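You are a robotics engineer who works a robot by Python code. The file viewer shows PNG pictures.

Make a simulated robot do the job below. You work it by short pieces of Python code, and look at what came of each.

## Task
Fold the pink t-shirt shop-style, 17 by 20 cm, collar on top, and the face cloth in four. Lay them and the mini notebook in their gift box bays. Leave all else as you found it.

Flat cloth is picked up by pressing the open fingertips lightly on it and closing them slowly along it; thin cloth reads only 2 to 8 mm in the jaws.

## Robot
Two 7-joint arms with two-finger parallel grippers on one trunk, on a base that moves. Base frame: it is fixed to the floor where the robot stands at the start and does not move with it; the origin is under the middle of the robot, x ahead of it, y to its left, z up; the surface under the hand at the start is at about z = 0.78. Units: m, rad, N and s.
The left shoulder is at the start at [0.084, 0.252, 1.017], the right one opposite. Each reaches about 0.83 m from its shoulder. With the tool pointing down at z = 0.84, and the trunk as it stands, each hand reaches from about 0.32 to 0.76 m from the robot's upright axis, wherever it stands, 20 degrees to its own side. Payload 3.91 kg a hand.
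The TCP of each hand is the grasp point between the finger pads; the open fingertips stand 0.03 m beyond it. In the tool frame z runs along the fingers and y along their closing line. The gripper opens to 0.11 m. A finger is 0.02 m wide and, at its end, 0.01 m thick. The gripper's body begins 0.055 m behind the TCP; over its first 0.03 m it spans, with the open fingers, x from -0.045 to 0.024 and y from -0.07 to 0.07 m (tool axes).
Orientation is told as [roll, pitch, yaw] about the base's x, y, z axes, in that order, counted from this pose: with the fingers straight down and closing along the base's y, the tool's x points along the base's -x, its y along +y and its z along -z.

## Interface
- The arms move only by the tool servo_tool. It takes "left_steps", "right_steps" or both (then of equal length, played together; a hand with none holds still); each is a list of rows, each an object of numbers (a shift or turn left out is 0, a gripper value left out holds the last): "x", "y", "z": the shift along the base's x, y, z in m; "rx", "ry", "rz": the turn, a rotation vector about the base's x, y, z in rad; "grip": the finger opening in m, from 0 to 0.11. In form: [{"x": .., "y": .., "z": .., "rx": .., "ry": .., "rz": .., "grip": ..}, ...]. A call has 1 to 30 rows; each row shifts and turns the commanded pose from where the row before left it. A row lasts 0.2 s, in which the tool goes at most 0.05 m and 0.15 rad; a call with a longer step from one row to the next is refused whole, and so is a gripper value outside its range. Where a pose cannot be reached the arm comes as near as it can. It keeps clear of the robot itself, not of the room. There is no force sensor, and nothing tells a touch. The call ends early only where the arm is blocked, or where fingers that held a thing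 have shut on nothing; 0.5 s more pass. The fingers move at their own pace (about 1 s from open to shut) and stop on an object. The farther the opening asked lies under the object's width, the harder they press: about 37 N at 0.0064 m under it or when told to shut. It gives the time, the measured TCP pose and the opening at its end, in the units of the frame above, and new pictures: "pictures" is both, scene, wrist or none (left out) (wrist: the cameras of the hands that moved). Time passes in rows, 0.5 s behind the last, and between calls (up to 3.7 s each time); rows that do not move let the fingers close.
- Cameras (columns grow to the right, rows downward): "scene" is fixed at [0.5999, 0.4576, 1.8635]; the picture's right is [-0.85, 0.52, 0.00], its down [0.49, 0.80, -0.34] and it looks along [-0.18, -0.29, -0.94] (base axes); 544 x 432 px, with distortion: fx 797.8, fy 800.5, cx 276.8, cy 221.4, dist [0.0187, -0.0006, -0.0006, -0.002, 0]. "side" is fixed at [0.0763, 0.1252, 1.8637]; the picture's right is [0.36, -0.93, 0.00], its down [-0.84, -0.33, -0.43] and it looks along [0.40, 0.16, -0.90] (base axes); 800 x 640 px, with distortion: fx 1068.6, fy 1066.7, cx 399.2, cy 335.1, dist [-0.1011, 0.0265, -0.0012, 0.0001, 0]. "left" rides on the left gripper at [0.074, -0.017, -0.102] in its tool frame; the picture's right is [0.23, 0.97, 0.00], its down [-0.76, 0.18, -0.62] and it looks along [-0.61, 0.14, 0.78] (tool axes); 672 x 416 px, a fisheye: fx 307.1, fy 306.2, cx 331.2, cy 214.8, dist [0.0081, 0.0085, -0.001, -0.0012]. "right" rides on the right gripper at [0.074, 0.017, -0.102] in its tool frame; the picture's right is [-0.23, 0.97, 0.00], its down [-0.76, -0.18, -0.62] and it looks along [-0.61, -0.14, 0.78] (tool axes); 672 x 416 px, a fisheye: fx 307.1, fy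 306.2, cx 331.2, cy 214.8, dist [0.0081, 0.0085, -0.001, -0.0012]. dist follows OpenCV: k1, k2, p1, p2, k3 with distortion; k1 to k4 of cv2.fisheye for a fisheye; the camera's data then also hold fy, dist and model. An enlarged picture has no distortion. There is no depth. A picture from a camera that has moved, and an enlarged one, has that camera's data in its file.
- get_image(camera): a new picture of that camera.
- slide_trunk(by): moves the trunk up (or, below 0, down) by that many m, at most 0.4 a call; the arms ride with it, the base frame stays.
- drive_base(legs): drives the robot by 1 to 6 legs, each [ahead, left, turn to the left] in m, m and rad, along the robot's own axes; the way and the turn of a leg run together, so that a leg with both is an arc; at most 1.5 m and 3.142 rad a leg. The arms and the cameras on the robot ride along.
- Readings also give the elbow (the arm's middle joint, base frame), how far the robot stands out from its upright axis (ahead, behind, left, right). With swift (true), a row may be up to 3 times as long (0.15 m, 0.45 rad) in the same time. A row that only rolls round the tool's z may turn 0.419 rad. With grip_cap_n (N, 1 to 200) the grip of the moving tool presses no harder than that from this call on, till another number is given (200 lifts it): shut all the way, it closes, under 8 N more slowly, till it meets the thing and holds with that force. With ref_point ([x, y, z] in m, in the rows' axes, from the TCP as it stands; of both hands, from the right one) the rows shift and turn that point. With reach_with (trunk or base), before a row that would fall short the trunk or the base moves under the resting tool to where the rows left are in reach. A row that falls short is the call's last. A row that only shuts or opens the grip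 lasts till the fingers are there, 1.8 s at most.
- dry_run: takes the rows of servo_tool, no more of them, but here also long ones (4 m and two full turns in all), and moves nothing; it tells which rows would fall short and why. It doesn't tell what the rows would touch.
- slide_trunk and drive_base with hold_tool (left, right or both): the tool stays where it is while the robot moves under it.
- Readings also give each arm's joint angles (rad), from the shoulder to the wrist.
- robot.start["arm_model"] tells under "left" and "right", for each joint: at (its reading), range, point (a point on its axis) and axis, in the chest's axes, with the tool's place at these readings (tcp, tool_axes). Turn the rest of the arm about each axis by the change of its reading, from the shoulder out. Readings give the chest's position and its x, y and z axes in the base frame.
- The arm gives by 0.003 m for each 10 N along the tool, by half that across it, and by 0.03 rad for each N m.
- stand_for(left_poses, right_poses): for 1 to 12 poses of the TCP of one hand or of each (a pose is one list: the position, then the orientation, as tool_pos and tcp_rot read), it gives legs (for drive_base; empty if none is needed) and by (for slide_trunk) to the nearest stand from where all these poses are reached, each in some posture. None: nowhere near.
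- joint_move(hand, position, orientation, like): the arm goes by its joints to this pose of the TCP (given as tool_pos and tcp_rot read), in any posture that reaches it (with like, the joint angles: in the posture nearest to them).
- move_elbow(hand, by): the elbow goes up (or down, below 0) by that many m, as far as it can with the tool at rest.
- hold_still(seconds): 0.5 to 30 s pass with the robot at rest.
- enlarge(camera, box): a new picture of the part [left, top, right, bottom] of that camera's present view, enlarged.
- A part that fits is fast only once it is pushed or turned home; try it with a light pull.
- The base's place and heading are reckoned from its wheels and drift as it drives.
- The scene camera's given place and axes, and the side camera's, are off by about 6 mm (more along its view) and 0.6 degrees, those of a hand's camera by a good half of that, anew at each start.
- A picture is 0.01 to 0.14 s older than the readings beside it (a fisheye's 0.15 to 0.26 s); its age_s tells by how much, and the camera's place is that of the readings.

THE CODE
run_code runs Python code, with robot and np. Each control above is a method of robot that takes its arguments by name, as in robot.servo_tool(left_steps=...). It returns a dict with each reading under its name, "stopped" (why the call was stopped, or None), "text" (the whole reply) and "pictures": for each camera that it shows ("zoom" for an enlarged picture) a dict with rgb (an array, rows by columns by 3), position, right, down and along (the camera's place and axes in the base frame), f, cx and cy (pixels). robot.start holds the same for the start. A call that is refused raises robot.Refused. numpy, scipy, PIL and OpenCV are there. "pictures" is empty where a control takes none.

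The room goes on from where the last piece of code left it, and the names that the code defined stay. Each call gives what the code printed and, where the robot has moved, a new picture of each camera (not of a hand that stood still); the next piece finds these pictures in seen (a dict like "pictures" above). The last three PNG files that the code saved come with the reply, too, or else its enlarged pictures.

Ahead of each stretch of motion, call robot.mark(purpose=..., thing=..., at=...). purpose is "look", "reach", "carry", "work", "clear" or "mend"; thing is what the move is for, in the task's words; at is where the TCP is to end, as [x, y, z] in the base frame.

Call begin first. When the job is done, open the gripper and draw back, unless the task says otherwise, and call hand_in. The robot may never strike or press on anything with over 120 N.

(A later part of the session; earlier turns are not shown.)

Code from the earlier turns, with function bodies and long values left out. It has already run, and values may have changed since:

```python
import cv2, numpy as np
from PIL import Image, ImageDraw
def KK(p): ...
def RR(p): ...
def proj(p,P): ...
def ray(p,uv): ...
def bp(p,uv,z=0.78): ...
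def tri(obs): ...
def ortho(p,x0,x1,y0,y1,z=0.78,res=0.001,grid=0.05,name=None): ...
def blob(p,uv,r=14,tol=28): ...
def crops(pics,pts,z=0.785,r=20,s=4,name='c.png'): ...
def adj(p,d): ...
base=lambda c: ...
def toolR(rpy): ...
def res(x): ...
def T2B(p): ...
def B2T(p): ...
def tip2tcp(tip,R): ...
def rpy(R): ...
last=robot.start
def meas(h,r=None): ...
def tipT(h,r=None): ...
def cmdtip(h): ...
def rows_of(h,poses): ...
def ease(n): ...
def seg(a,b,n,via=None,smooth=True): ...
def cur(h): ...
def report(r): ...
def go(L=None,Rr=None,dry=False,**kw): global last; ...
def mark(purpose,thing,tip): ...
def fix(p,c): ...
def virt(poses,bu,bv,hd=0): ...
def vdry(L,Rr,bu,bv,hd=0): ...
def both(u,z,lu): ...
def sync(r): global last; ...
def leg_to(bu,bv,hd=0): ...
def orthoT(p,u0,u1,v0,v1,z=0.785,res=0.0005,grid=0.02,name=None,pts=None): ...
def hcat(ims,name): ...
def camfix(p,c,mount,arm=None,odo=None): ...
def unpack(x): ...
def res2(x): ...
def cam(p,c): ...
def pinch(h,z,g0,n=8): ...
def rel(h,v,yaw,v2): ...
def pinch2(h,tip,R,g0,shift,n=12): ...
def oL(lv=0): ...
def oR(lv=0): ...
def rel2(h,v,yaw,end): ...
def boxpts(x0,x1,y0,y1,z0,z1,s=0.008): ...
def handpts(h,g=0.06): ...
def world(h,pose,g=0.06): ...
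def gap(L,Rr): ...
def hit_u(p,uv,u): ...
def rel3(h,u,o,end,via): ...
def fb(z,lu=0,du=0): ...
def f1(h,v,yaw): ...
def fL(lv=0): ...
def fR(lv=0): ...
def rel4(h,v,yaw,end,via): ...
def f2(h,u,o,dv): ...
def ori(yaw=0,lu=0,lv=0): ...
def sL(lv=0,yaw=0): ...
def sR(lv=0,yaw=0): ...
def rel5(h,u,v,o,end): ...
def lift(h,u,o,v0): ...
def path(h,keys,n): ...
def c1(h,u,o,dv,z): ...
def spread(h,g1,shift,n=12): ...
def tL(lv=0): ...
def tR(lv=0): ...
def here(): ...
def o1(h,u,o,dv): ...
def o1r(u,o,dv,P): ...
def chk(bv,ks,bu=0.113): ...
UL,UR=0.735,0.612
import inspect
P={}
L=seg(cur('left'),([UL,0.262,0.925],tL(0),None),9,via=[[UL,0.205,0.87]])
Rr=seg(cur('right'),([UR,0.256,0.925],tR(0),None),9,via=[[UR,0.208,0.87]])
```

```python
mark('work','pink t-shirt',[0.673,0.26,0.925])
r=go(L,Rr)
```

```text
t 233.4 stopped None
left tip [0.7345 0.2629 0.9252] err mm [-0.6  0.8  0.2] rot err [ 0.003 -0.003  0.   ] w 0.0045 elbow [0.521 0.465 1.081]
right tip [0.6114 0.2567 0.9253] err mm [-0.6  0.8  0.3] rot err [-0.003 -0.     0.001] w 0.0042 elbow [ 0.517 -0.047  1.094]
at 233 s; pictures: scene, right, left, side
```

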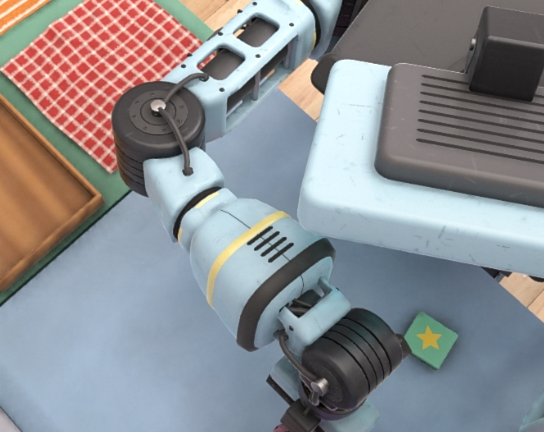

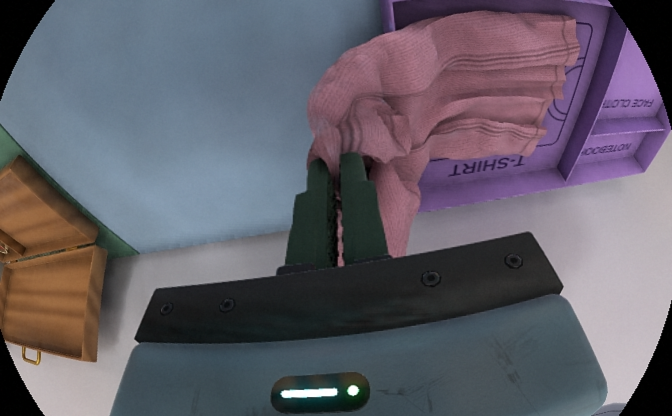

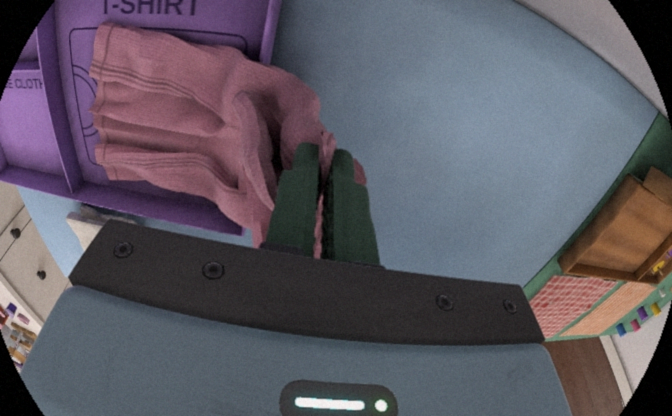

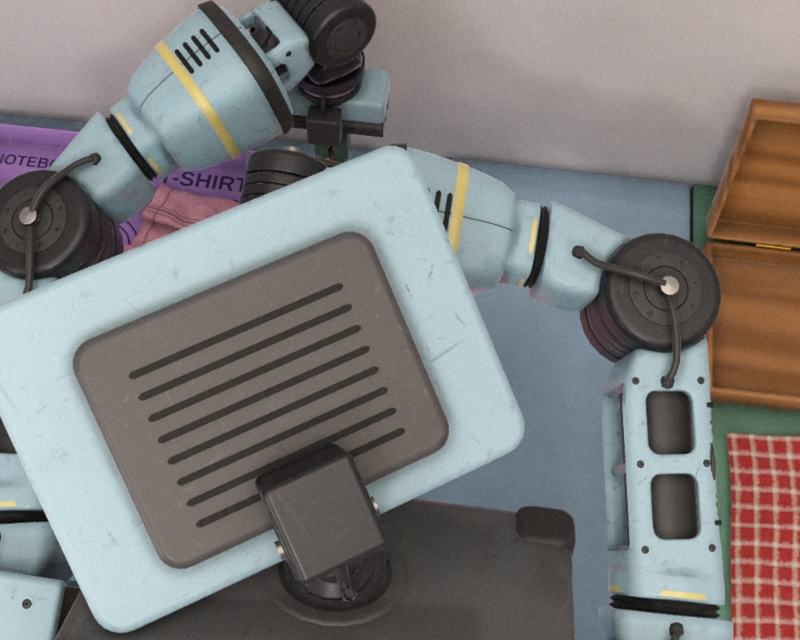

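```python
pl=cam(seen['left'],'left'); pr=cam(seen['right'],'right')
a=orthoT(pl,0.54,0.84,0.26,0.60,z=0.793,res=0.0005)
b=orthoT(pr,0.54,0.84,0.26,0.60,z=0.793,res=0.0005)
hcat([a,b],'o.png')
```

```text
at 233 s; pictures: o.png
```

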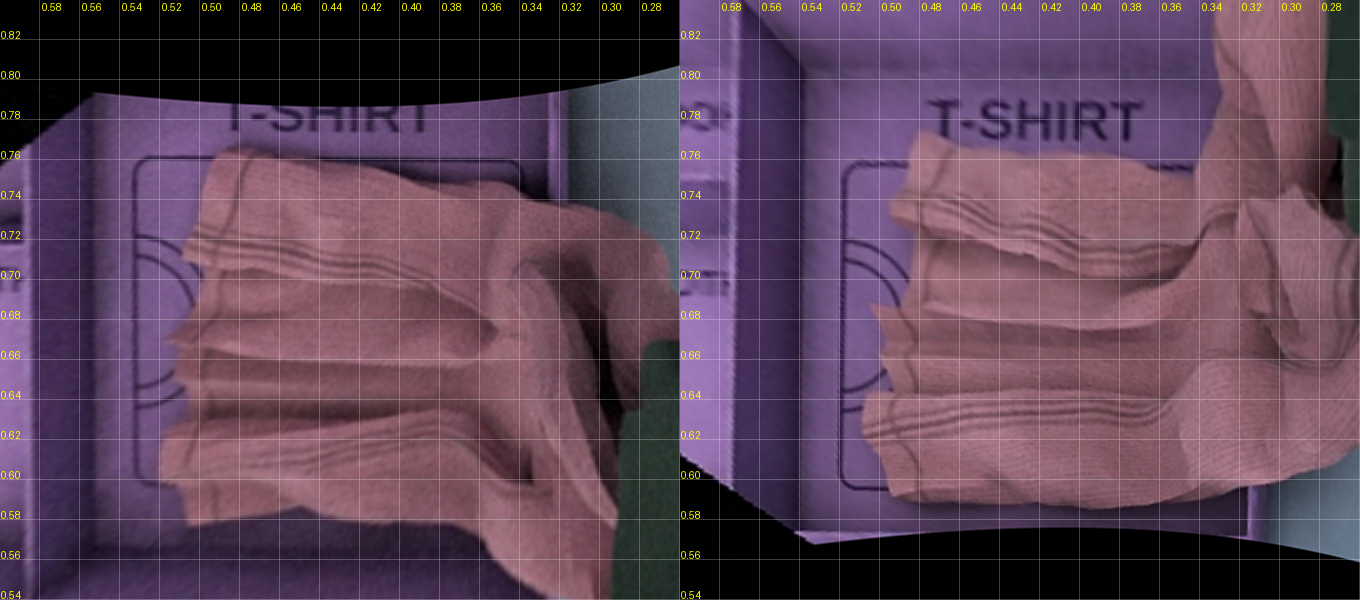

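```python
mark('work','pink t-shirt',[0.678,0.435,0.925])
lg=leg_to(0.113,0.35); print(lg)
r=robot.drive_base(legs=[lg]); sync(r); report(r); print(here())
```

```text
[0.004292752221702746, 0.17704960116314086, 0.003364778271228802]
t 235.7 stopped None
left tip [0.7388 0.4375 0.9246] err mm [0. 0. 0.] rot err [0. 0. 0.] w 0.0045 elbow [0.525 0.64  1.081]
right tip [0.6156 0.4314 0.9253] err mm [0. 0. 0.] rot err [0. 0. 0.] w 0.0042 elbow [0.522 0.129 1.094]
(np.float64(0.11825275804359874), np.float64(0.3454807305988021), np.float64(-0.0781960349125726))
at 236 s; pictures: scene, right, left, side
```

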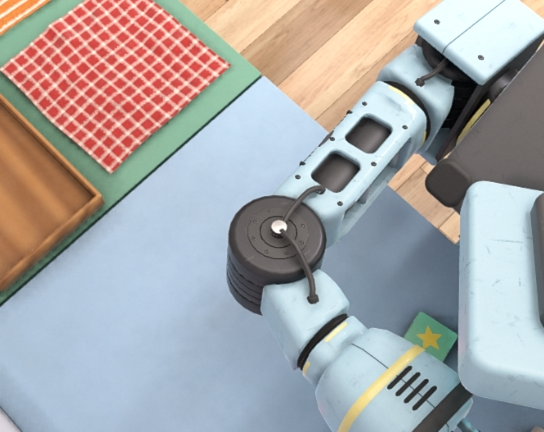

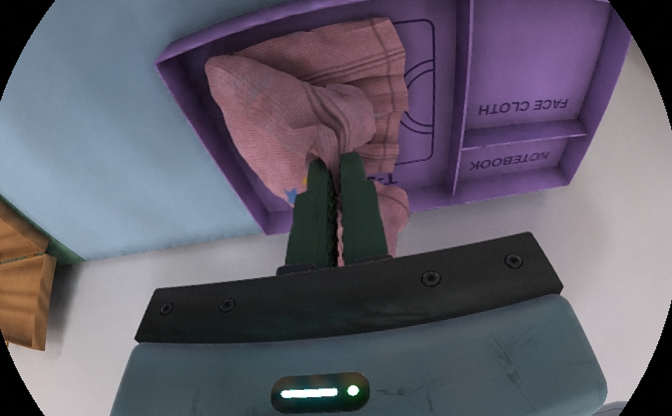

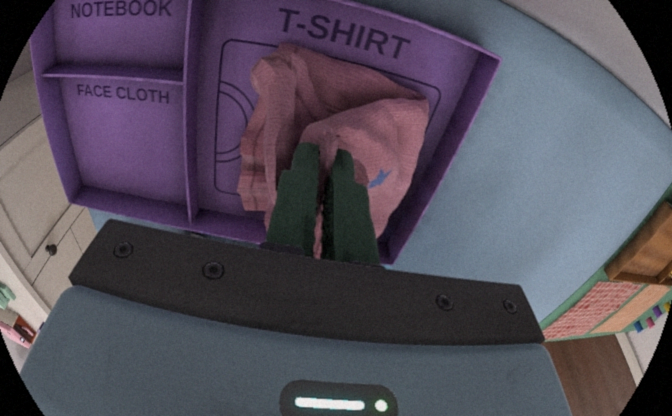

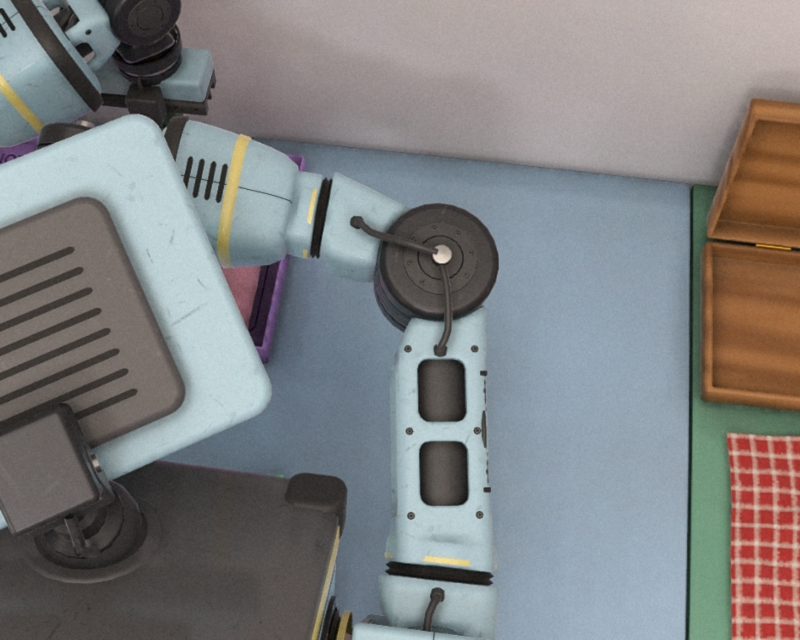

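```python
pl=cam(seen['left'],'left'); pr=cam(seen['right'],'right')
a=orthoT(pl,0.54,0.84,0.26,0.60,z=0.793,res=0.0005)
b=orthoT(pr,0.54,0.84,0.26,0.60,z=0.793,res=0.0005)
hcat([a,b],'o.png')
z1=robot.enlarge(camera='left',box=[200,20,460,260])['pictures']['zoom']['rgb']
z2=robot.enlarge(camera='right',box=[180,0,460,260])['pictures']['zoom']['rgb']
hcat([Image.fromarray(z1),Image.fromarray(z2)],'z.png')
```

```text
at 236 s; pictures: o.png, z.png
```

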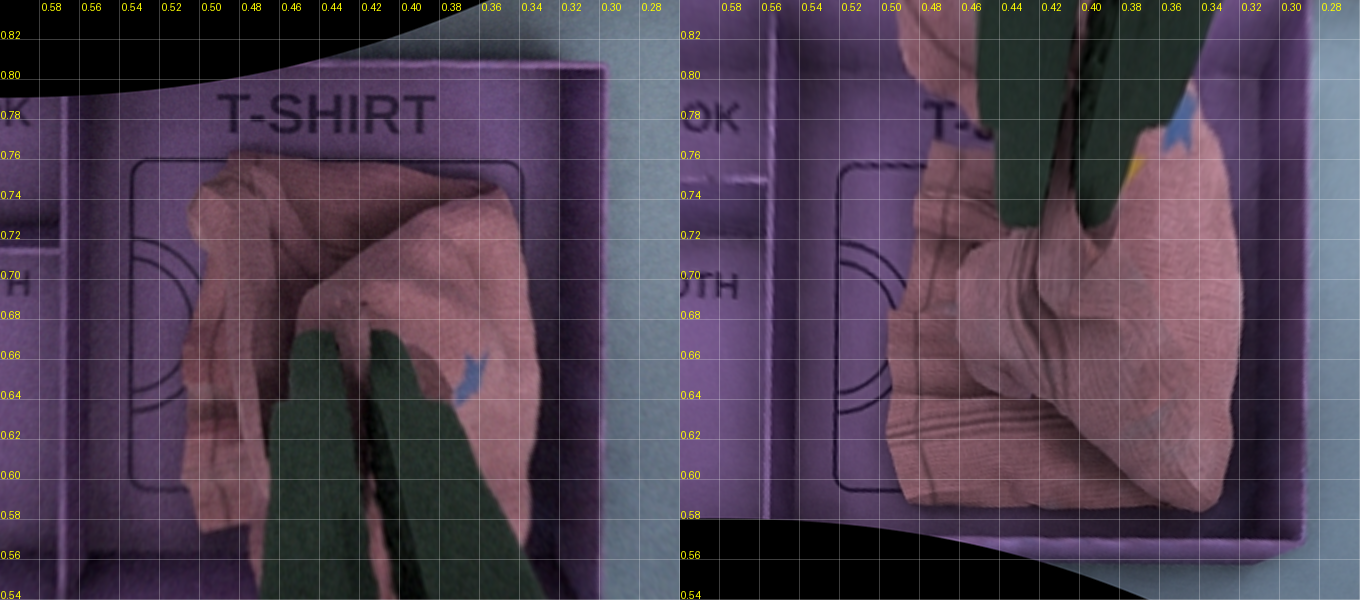

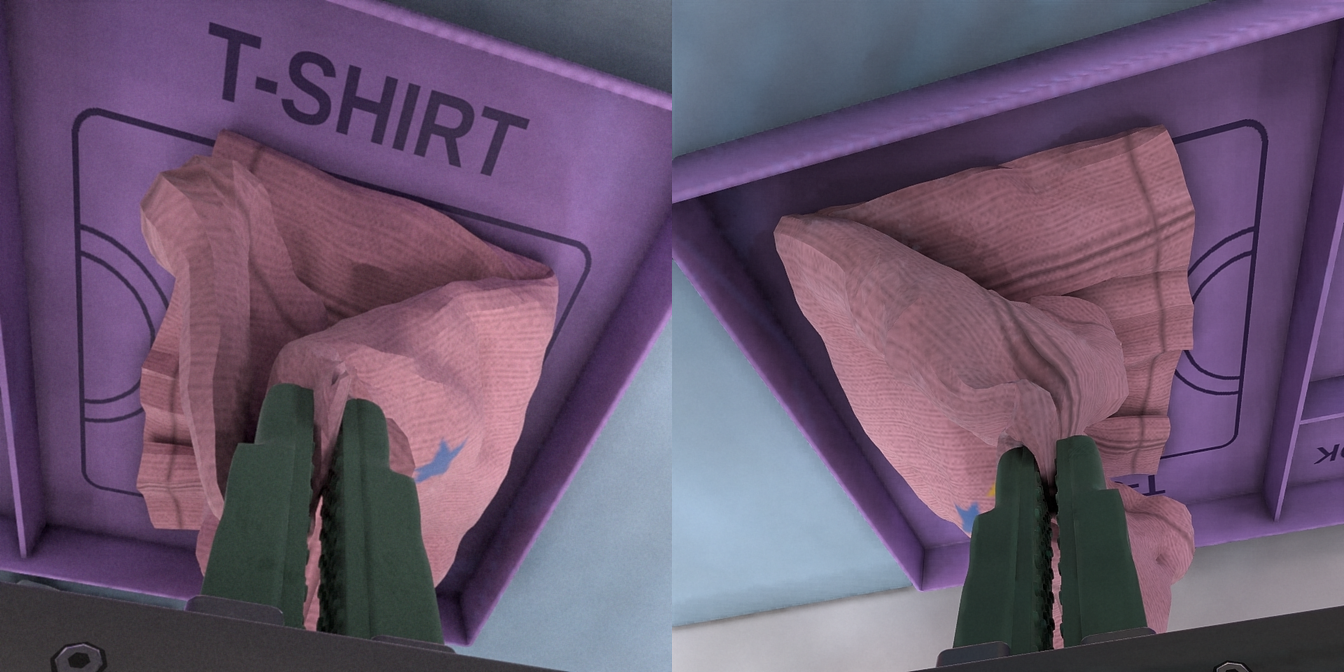

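```python
pl=cam(robot.get_image(camera='left')['pictures']['left'],'left'); pr=cam(robot.get_image(camera='right')['pictures']['right'],'right')
def crop(p,box,s=4,name=None,step=20):
    I=Image.fromarray(p['rgb']).crop(box).resize(((box[2]-box[0])*s,(box[3]-box[1])*s),Image.BICUBIC)
    D=ImageDraw.Draw(I,'RGBA')
    for x in range((box[0]//step+1)*step,box[2],step):
        D.line([((x-box[0]+.5)*s,0),((x-box[0]+.5)*s,I.height)],fill=(255,255,255,50)); D.text(((x-box[0])*s+3,1),str(x),fill=(255,255,0,255))
    for y in range((box[1]//step+1)*step,box[3],step):
        D.line([(0,(y-box[1]+.5)*s),(I.width,(y-box[1]+.5)*s)],fill=(255,255,255,50)); D.text((1,(y-box[1])*s+3),str(y),fill=(255,255,0,255))
    if name: I.save(name)
    return I
hcat([crop(pl,(230,30,440,260),3),crop(pr,(200,10,430,270),3)],'z.png')
print(B2T(pl['position']),B2T(pr['position']))
for z in [0.80,0.82,0.84,0.86,0.88]:
    X=bp(pl,np.array([[258,72.]]),z); print(z,np.round(B2T(X[0]),3),np.round(proj(pr,X)))
```

```text
[0.81414152 0.45292179 1.05316705] [0.50548869 0.4473152  1.03331377]
0.8 [0.737 0.499 0.8  ] [[414. 153.]]
0.82 [0.743 0.495 0.82 ] [[415. 170.]]
0.84 [0.749 0.492 0.84 ] [[416. 189.]]
0.86 [0.755 0.488 0.86 ] [[417. 209.]]
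0.88 [0.761 0.484 0.88 ] [[417. 230.]]
at 236 s; pictures: z.png
```

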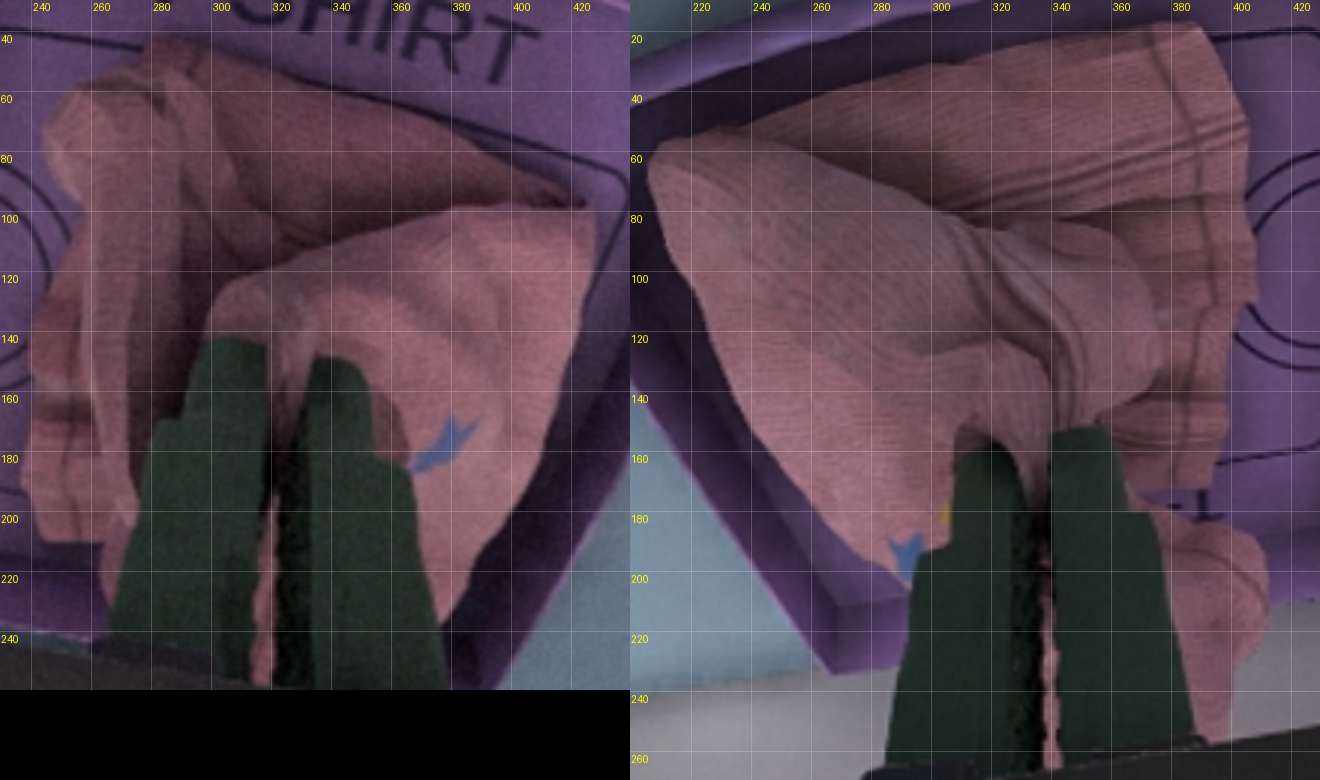

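```python
UL2,UR2=0.738,0.614
def plan(vL,lean,vb,leanb):
    L=seg(cur('left'),([UL2,vL,0.822],tL(lean),None),10,via=[[UL2,vL-0.02,0.875]])
    Rr=seg(cur('right'),([UR2,vL-0.008,0.822],tR(lean),None),10,via=[[UR2,vL-0.028,0.875]])
    L2=seg(L[-1],([UL2,vb,0.825],tL(leanb),0.03),6); R2=seg(Rr[-1],([UR2,vb-0.008,0.825],tR(leanb),0.03),6)
    return L,Rr,L2,R2
for lean,vb,lb in [(4,0.52,0),(4,0.52,-8),(0,0.525,-10),(8,0.525,-5)]:
    L,Rr,L2,R2=plan(0.482,lean,vb,lb)
    print(lean,vb,lb); d=go(L+L2,Rr+R2,dry=True); print(gap(L+L2,Rr+R2).min(), max(world('left',p)[:,0].max() for p in L+L2))
```

```text
4 0.52 0
[(np.float64(0.014), np.float64(0.014)), (np.float64(0.014), np.float64(0.014))] every row is in reach
0.034 0.8411843323359139
4 0.52 -8
[(np.float64(0.014), np.float64(0.043)), (np.float64(0.014), np.float64(0.043))] every row is in reach
0.034 0.8411843323359139
0 0.525 -10
[(np.float64(0.014), np.float64(0.036)), (np.float64(0.014), np.float64(0.036))] every row is in reach
0.034 0.8411845147286537
8 0.525 -5
[(np.float64(0.014), np.float64(0.046)), (np.float64(0.014), np.float64(0.046))] every row is in reach
0.034 0.8411841285504154
at 236 s; pictures: scene, side
```

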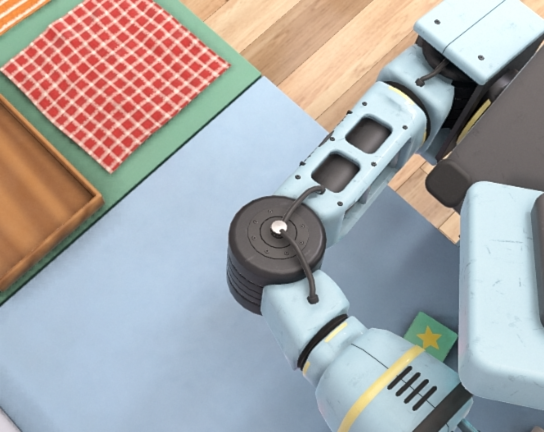

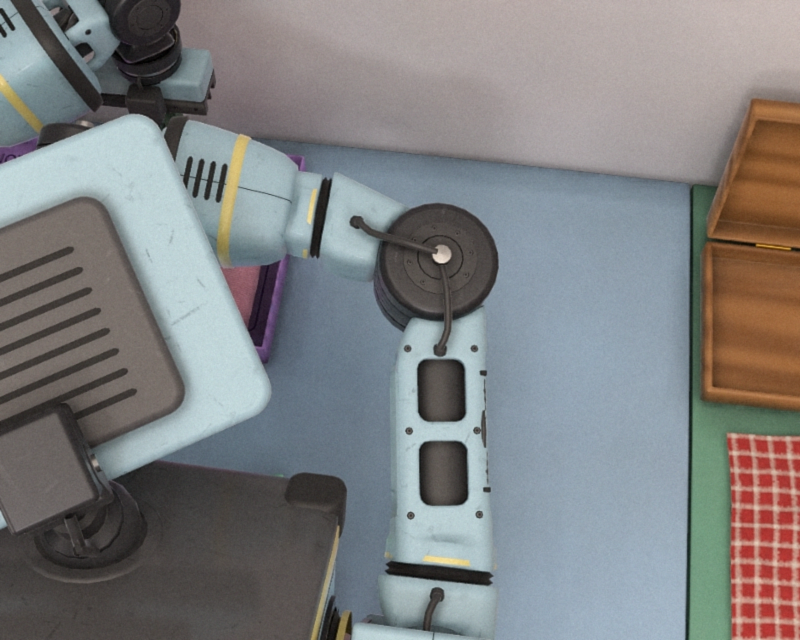

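```python
for lean in [10,14,18,24,30]:
    L,Rr,L2,R2=plan(0.482,lean,0.52,0)
    print(lean); d=go(L,Rr,dry=True); print(gap(L,Rr).min(), max(world('left',p)[:,0].max() for p in L))
print(last['text'][:1500])
```

```text
10
[(np.float64(0.014), np.float64(0.022)), (np.float64(0.014), np.float64(0.021))] every row is in reach
0.034 0.8411840186169739
14
[(np.float64(0.014), np.float64(0.03)), (np.float64(0.014), np.float64(0.03))] right hand would fall short: row 7, 8, 9, 10 (row 7: the arm would meet the robot's body; short by 0.007 m and 0.017 rad; no clear posture reaches the last pose from here; it does with the base 0.071 m ahead and 0.071 to the left; it does with the tool turned by [0.122, 0.227, 0.0] rad about the base axes; with reach_with the robot looks for a place from which the rows are in reach)
0.034 0.8411837826183335
18
[(np.float64(0.015), np.float64(0.039)), (np.float64(0.015), np.float64(0.039))] right hand would fall short: row 6, 7, 8, 9, 10 (row 6: the arm would meet the robot's body; short by 0.006 m and 0.017 rad; no clear posture reaches the last pose from here; it does with the base 0.071 m ahead and 0.071 to the left; it does with the tool turned by [0.244, 0.087, 0.07] rad about the base axes; with reach_with the robot looks for a place from which the rows are in reach)
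0.034 0.8411835250252829
24
[(np.float64(0.015), np.float64(0.052)), (np.float64(0.015), np.float64(0.052))] right hand would fall short: row 5, 6, 7, 8, 9, 10 (row 5: the arm would meet the robot's body; short by 0.007 m and 0.017 rad; no clear posture reaches the last pose from here; it does with the base 0.071 m ahead and 0.071 to the left; it does with the tool turned by [0.471, 0.175, 0.14] rad about the base axes; with reach_with the robot looks for a place from which the rows are in reach)
0.034 0.8411830978665822
30
[(np.float64(0.015), np.float64(0.065)), (np.float64(0.015), np.float64(0.065))] right hand would fall short: row 5, 6, 7, 8, 9, 10 (row 5: the arm would meet the robot's body; short by 0.015 m and 0.07 rad; no clear posture reaches the last pose from here; it does with the base 0.0 m ahead and 0.1 to the left; it does with the tool turned by [0.471, 0.192, 0.122] rad about the base axes; with reach_with the robot looks for a place from which the rows are in reach)
0.034 0.84118262130467
clock: 235.7
left_tool_pos: [0.6166, 0.5993, 0.9546]
left_tcp_rot: [0.0, -0.049, -2.902]
left_gripper_width: 0.0045
left_joint angles: [2.374, 0.215, -1.492, 1.028, 1.71, -1.803, -2.299]
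left_elbow: [0.36, 0.7458, 1.0811]
right_tool_pos: [0.4888, 0.5622, 0.9541]
right_tcp_rot: [-0.003, -0.281, 0.239]
right_gripper_width: 0.0042
right_joint angles: [2.412, -0.012, -1.459, 1.522, 1.517, -1.682, 1.525]
right_elbow: [0.4768, 0.248, 1.0941]
trunk travel left (down, up): [-0.274, 0.24]
robot x, y, heading: [0.0337, 0.3636, 0.236]
stands out: [0.73, 0.32, 0.36, 0.31]
chest position: [0.0968, 0.3802, 1.0261]
chest axes: [[0.7972, 0.1911, -0.5727], [-0.2329, 0.9725, 0.0004], [0.5571, 0.1331, 0.8197]]
at 236 s; pictures: scene, side
```

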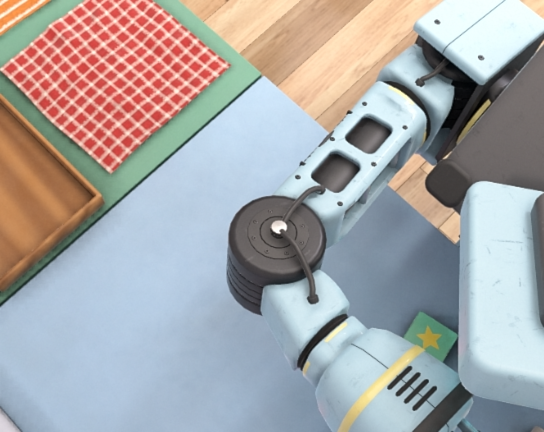

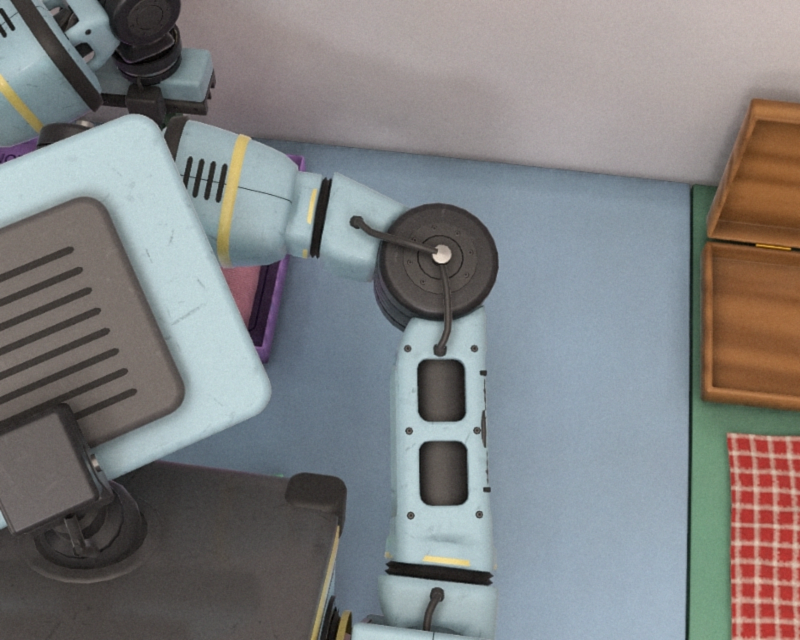

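```python
L,Rr,L2,R2=plan(0.482,9,0.52,0)
mark('work','pink t-shirt',[0.676,0.478,0.822])
r=go(L,Rr)
pl=cam(robot.get_image(camera='left')['pictures']['left'],'left'); pr=cam(robot.get_image(camera='right')['pictures']['right'],'right')
a=orthoT(pl,0.54,0.84,0.26,0.60,z=0.80,res=0.0005)
b=orthoT(pr,0.54,0.84,0.26,0.60,z=0.80,res=0.0005)
hcat([a,b],'o.png')
```

```text
t 238.8 stopped None
left tip [0.7378 0.4827 0.8224] err mm [-0.1  0.8  0.4] rot err [-0.004  0.001 -0.002] w 0.0045 elbow [0.515 0.715 1.015]
right tip [0.614  0.4751 0.8223] err mm [0.  1.1 0.3] rot err [ 0.001  0.002 -0.001] w 0.0042 elbow [0.516 0.202 1.021]
at 239 s; pictures: scene, right, left, side, o.png
```

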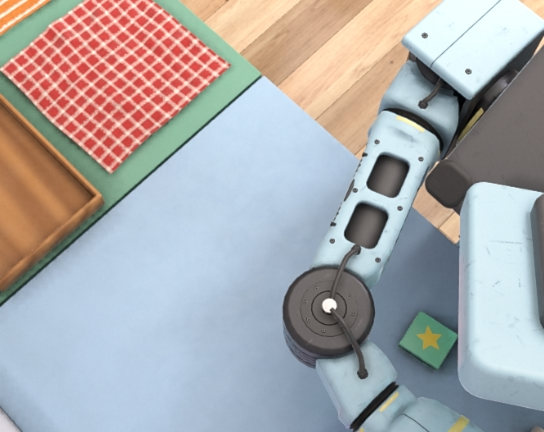

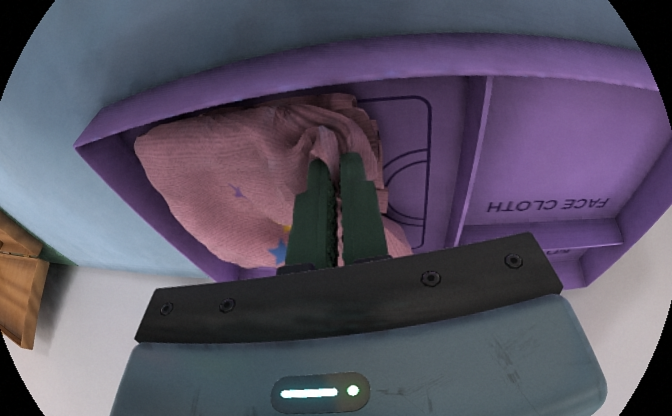

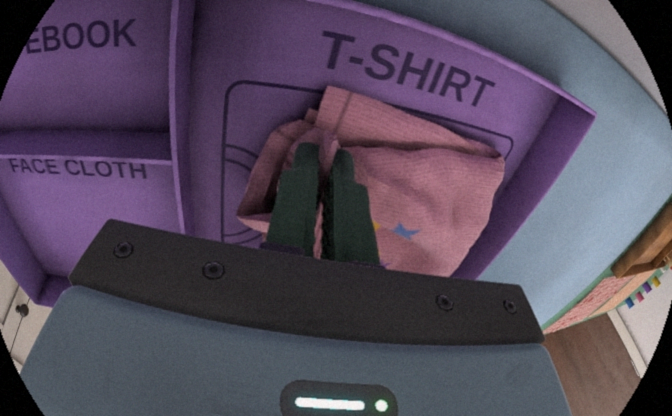

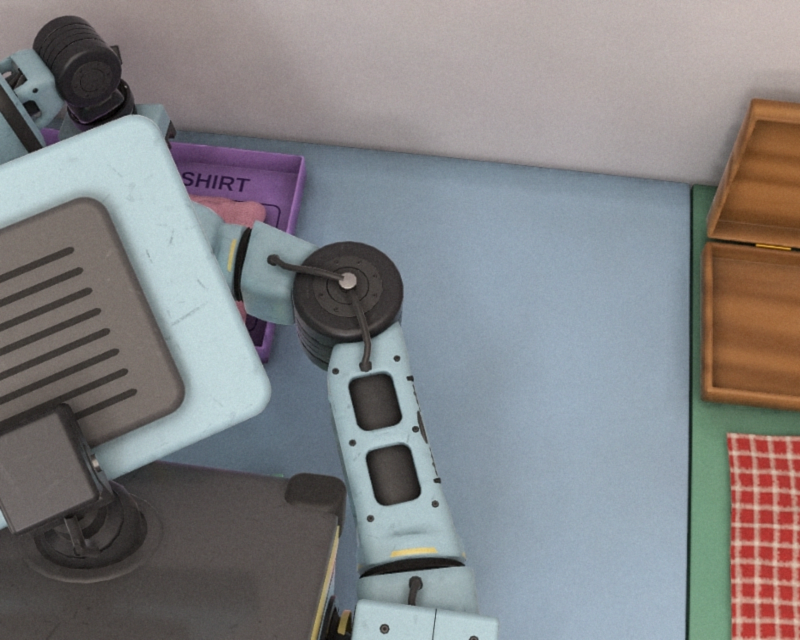

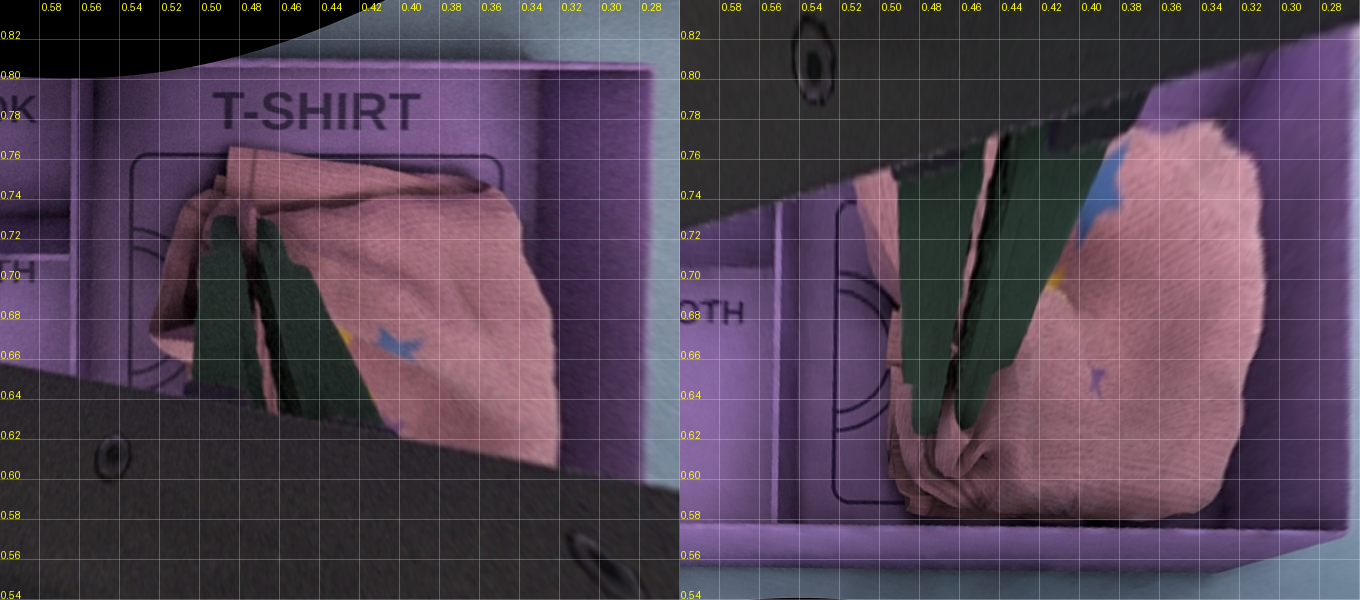

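```python
def rel(h,U,dv,t):
    a=seg(cur(h),([U,0.495+dv,0.819],t(5),0.028),4,smooth=False); a=[(p,R,g) for (p,R,_),g in zip(a,[0.016,0.022,0.028,0.028])]
    b=seg(a[-1],([U,0.538+dv,0.826],t(-8),0.028),6,via=[[U,0.52+dv,0.817]],smooth=False)
    c=seg(b[-1],([U-0.004,0.52+dv,0.925],t(-6),0.04),6,via=[[U,0.548+dv,0.86]])
    return a+b+c
L=rel('left',UL2,0,tL); Rr=rel('right',UR2,-0.008,tR)
d=go(L,Rr,dry=True); print(gap(L,Rr).min(), max(world('left',p)[:,0].max() for p in L))
if 'every row' in d['text']:
    mark('clear','pink t-shirt',[0.672,0.516,0.925])
    r=go(L,Rr)
    pl=cam(robot.get_image(camera='left')['pictures']['left'],'left'); pr=cam(robot.get_image(camera='right')['pictures']['right'],'right')
    a=orthoT(pl,0.54,0.84,0.26,0.60,z=0.805,res=0.0005)
    b=orthoT(pr,0.54,0.84,0.26,0.60,z=0.805,res=0.0005)
    hcat([a,b],'o.png')
```

```text
[(np.float64(0.022), np.float64(0.038)), (np.float64(0.022), np.float64(0.038))] right hand would fall short: row 13 (row 13: the arm would meet the robot's body; short by 0.015 m and 0.0 rad; the last pose is in reach with the trunk moved by 0.05 m; with reach_with the robot looks for a place from which the rows are in reach)
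0.035 0.8409869633337623
at 243 s; pictures: scene, side
```

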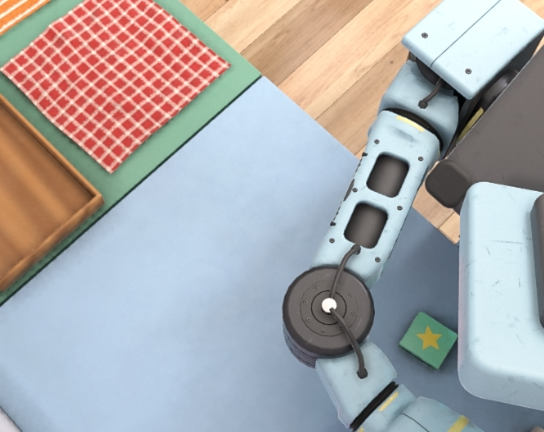

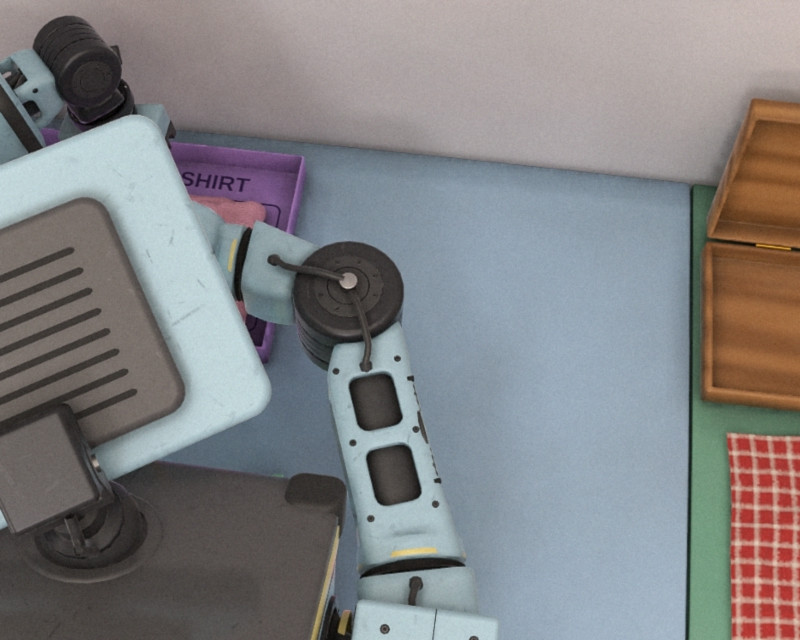

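```python
def rel(h,U,dv,t,vend,lend):
    a=seg(cur(h),([U,0.495+dv,0.819],t(5),0.028),4,smooth=False); a=[(p,R,g) for (p,R,_),g in zip(a,[0.016,0.022,0.028,0.028])]
    b=seg(a[-1],([U,0.538+dv,0.826],t(-10),0.028),6,via=[[U,0.52+dv,0.817]],smooth=False)
    c=seg(b[-1],([U-0.004,vend,0.925],t(lend),0.04),6,via=[[U,0.54+dv,0.865]])
    return a+b+c
L=rel('left',UL2,0,tL,0.53,-10); Rr=rel('right',UR2,-0.008,tR,0.495,-14)
d=go(L,Rr,dry=True); print(gap(L,Rr).min(), max(world('left',p)[:,0].max() for p in L))
if 'every row' in d['text']:
    mark('clear','pink t-shirt',[0.672,0.51,0.925])
    r=go(L,Rr)
    pl=cam(robot.get_image(camera='left')['pictures']['left'],'left'); pr=cam(robot.get_image(camera='right')['pictures']['right'],'right')
    a=orthoT(pl,0.54,0.84,0.26,0.60,z=0.805,res=0.0005)
    b=orthoT(pr,0.54,0.84,0.26,0.60,z=0.805,res=0.0005)
    hcat([a,b],'o.png')
```

```text
[(np.float64(0.021), np.float64(0.044)), (np.float64(0.023), np.float64(0.044))] every row is in reach
0.035 0.8409869633337622
t 250.2 stopped None
left tip [0.7345 0.5311 0.9251] err mm [0.4 1.2 0.1] rot err [-0.001 -0.003  0.003] w 0.0405 elbow [0.512 0.69  1.096]
right tip [0.6103 0.4957 0.9249] err mm [ 0.4  0.7 -0.1] rot err [-0.001  0.003 -0.   ] w 0.0398 elbow [0.528 0.15  1.043]
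at 250 s; pictures: scene, right, left, side, o.png
```

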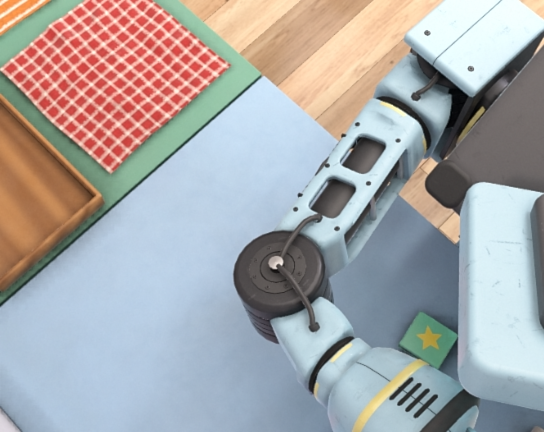

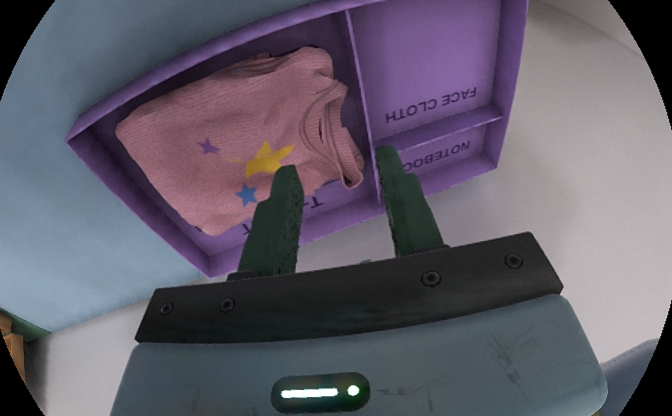

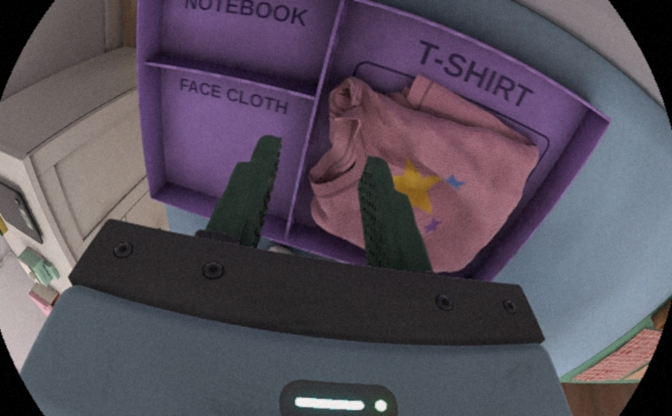

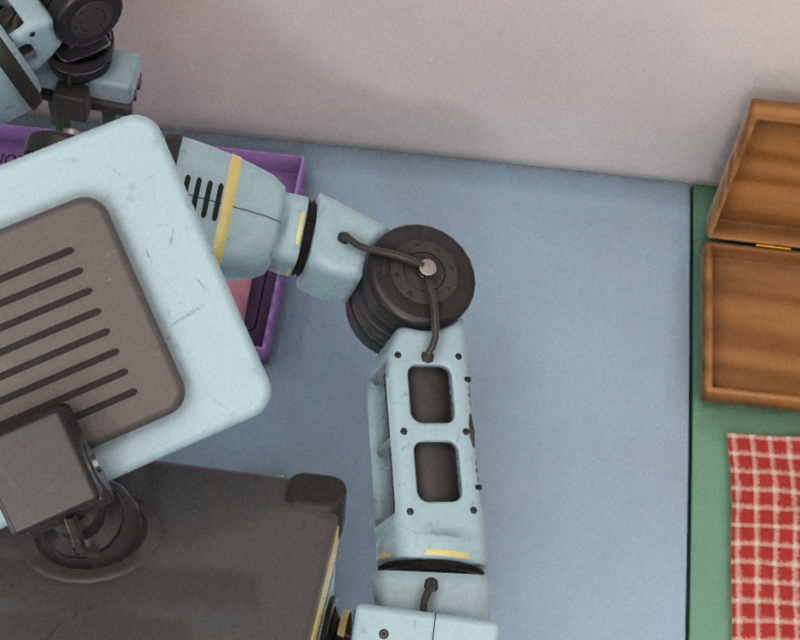

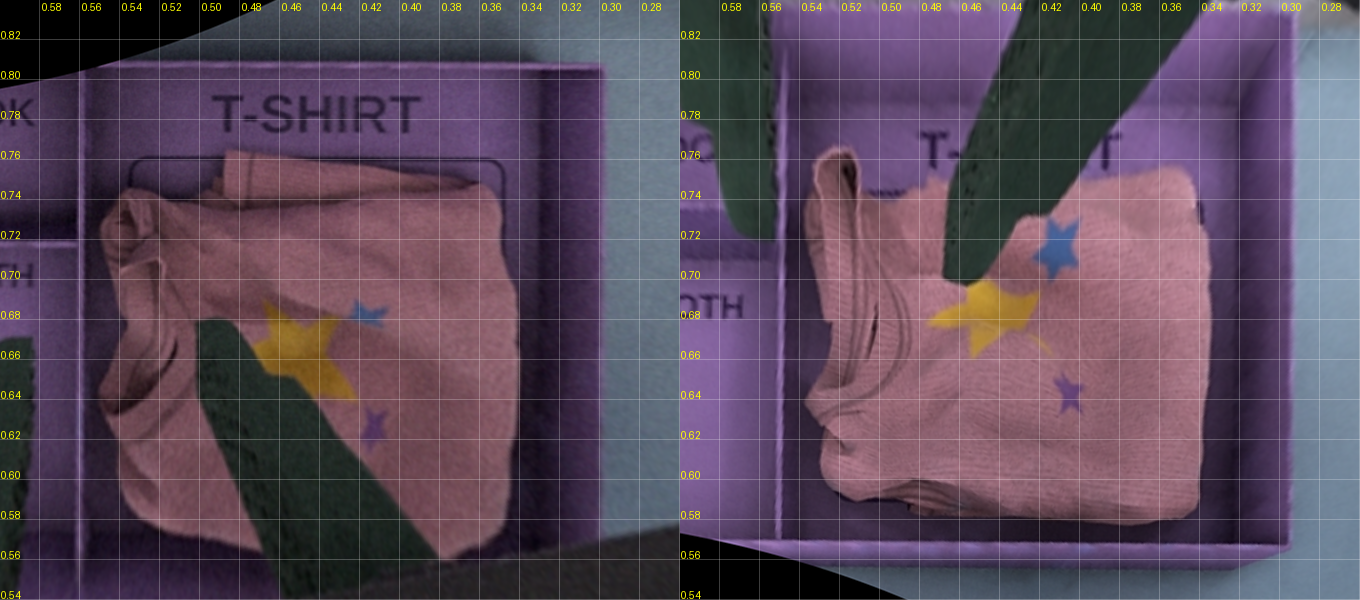

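```python
zl=robot.enlarge(camera='left',box=[290,50,560,300])['pictures']['zoom']
zr=robot.enlarge(camera='right',box=[100,20,390,260])['pictures']['zoom']
hcat([Image.fromarray(zl['rgb']),Image.fromarray(zr['rgb'])],'z.png')
hcat([crop(pl,(295,60,555,290),3),crop(pr,(105,30,375,250),3)],'c.png')
```

```text
at 250 s; pictures: z.png, c.png
```

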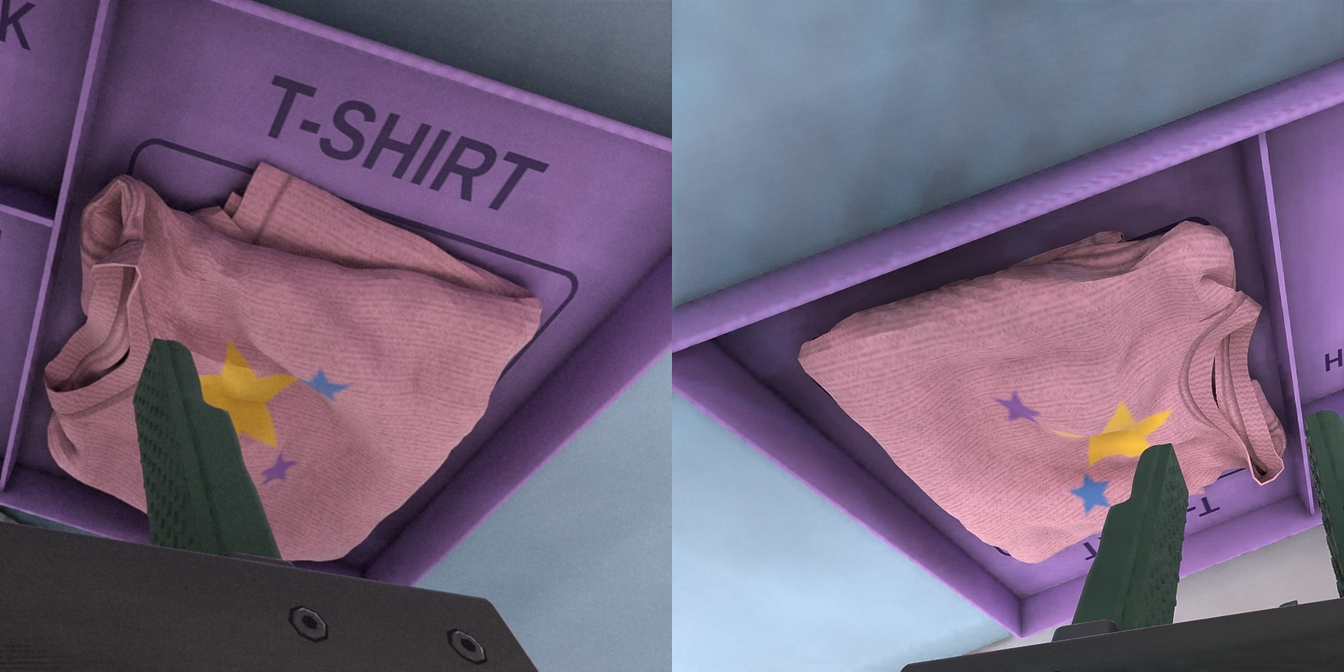

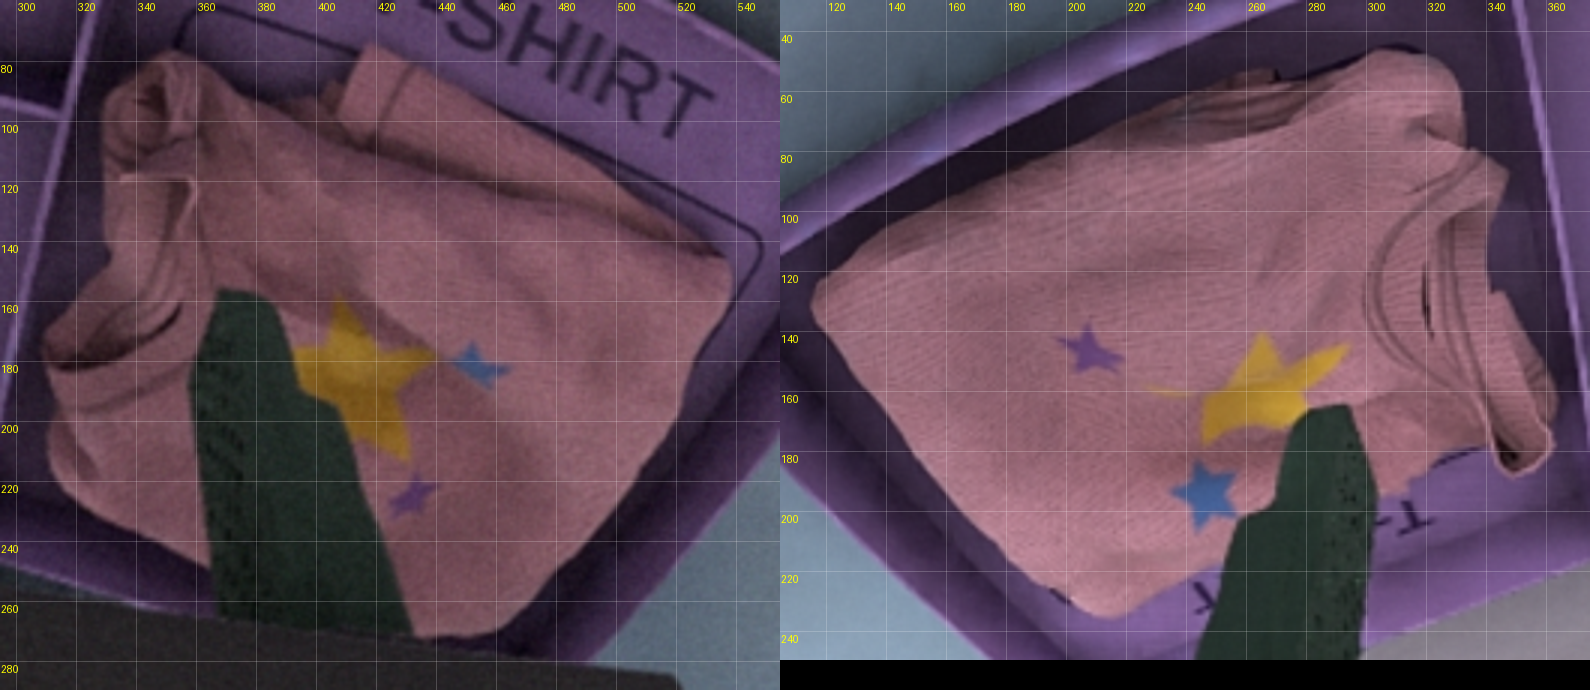

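```python
print(tipT('left'), tipT('right'), here())
def T3(a,b):
    X,e=tri([(pl,np.array([a],float)),(pr,np.array([b],float))]); return np.round(B2T(X),4),e
for n,a,b in [('blue',(454,181),(246,195)),('purple',(432,225),(207,146)),('yellow c',(412,184),(265,161)),('collar far a',(358,119),(346,188)),('collar far b',(334,118),(361,177)),('collar near',(309,174),(346,88)),('nose far',(537,149),(213,234)),('nose near',(458,270),(116,131))]:
    print(n,T3(a,b))
```

```text
[0.73449627 0.53112236 0.92508329] [0.61029506 0.49568198 0.92489186] (np.float64(0.11824961878878192), np.float64(0.34589302921034376), np.float64(-0.0781960349125726))
blue (array([0.6938, 0.4216, 0.8263]), [0.0042, 0.0042])
purple (array([0.6335, 0.4137, 0.8161]), [0.0044, 0.0044])
yellow c (array([0.6723, 0.452 , 0.8176]), [0.0048, 0.0048])
collar far a (array([0.7246, 0.5146, 0.8382]), [0.0067, 0.0067])
collar far b (array([0.7195, 0.532 , 0.8369]), [0.0068, 0.0068])
collar near (array([0.6409, 0.544 , 0.8026]), [0.0067, 0.0067])
nose far (array([0.7467, 0.355 , 0.808 ]), [0.0035, 0.0035])
nose near (array([0.5817, 0.354 , 0.8148]), [0.0036, 0.0036])
at 250 s; pictures: none, as the robot has not moved
```

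```python
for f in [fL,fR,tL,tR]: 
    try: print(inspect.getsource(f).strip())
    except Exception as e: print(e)
def pk(z,lv,v=0.475): return ([0.492,v+0.008,z],ori(-179.9,13,lv),0.05),([0.417,v,z],ori(0,-24,lv),0.05)
def ld(u,z,lu,vc=0.637): return ([u,vc+0.0375+0.008,z],ori(-90,lu,18),0.01),([u,vc-0.0375,z],ori(90,lu,-18),0.01)
def mid(): return ([0.56+0.0265,0.56+0.0265,0.96],ori(-135,0,8),0.01),([0.56-0.0265,0.56-0.0265,0.96],ori(45,-26,-20),0.01)
for b in [(0.04,0.42),(0.04,0.46),(0.04,0.50),(0.05,0.54)]:
    seq=[pk(0.88,-10),pk(0.785,-10),pk(0.95,-10,0.53),mid(),ld(0.72,0.95,-10),ld(0.71,0.90,-15),ld(0.605,0.815,-28)]
    print(b,vdry([s[0] for s in seq],[s[1] for s in seq],*b)); 
print(gap([s[0] for s in seq],[s[1] for s in seq]))
```

```text
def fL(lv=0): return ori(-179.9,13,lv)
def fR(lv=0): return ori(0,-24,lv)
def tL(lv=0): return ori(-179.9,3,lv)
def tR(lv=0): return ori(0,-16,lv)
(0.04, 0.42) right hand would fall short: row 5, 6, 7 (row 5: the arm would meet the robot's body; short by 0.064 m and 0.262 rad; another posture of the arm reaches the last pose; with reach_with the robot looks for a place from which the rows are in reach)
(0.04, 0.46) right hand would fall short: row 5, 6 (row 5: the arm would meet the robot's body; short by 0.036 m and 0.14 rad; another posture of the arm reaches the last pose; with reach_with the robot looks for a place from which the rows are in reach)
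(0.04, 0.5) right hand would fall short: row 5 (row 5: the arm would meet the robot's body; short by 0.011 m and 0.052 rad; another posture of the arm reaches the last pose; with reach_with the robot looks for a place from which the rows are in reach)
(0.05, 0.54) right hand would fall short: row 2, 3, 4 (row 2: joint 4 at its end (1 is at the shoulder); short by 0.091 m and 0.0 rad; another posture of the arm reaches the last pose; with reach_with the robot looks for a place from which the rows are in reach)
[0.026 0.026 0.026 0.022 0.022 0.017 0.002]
at 250 s; pictures: scene, side
```

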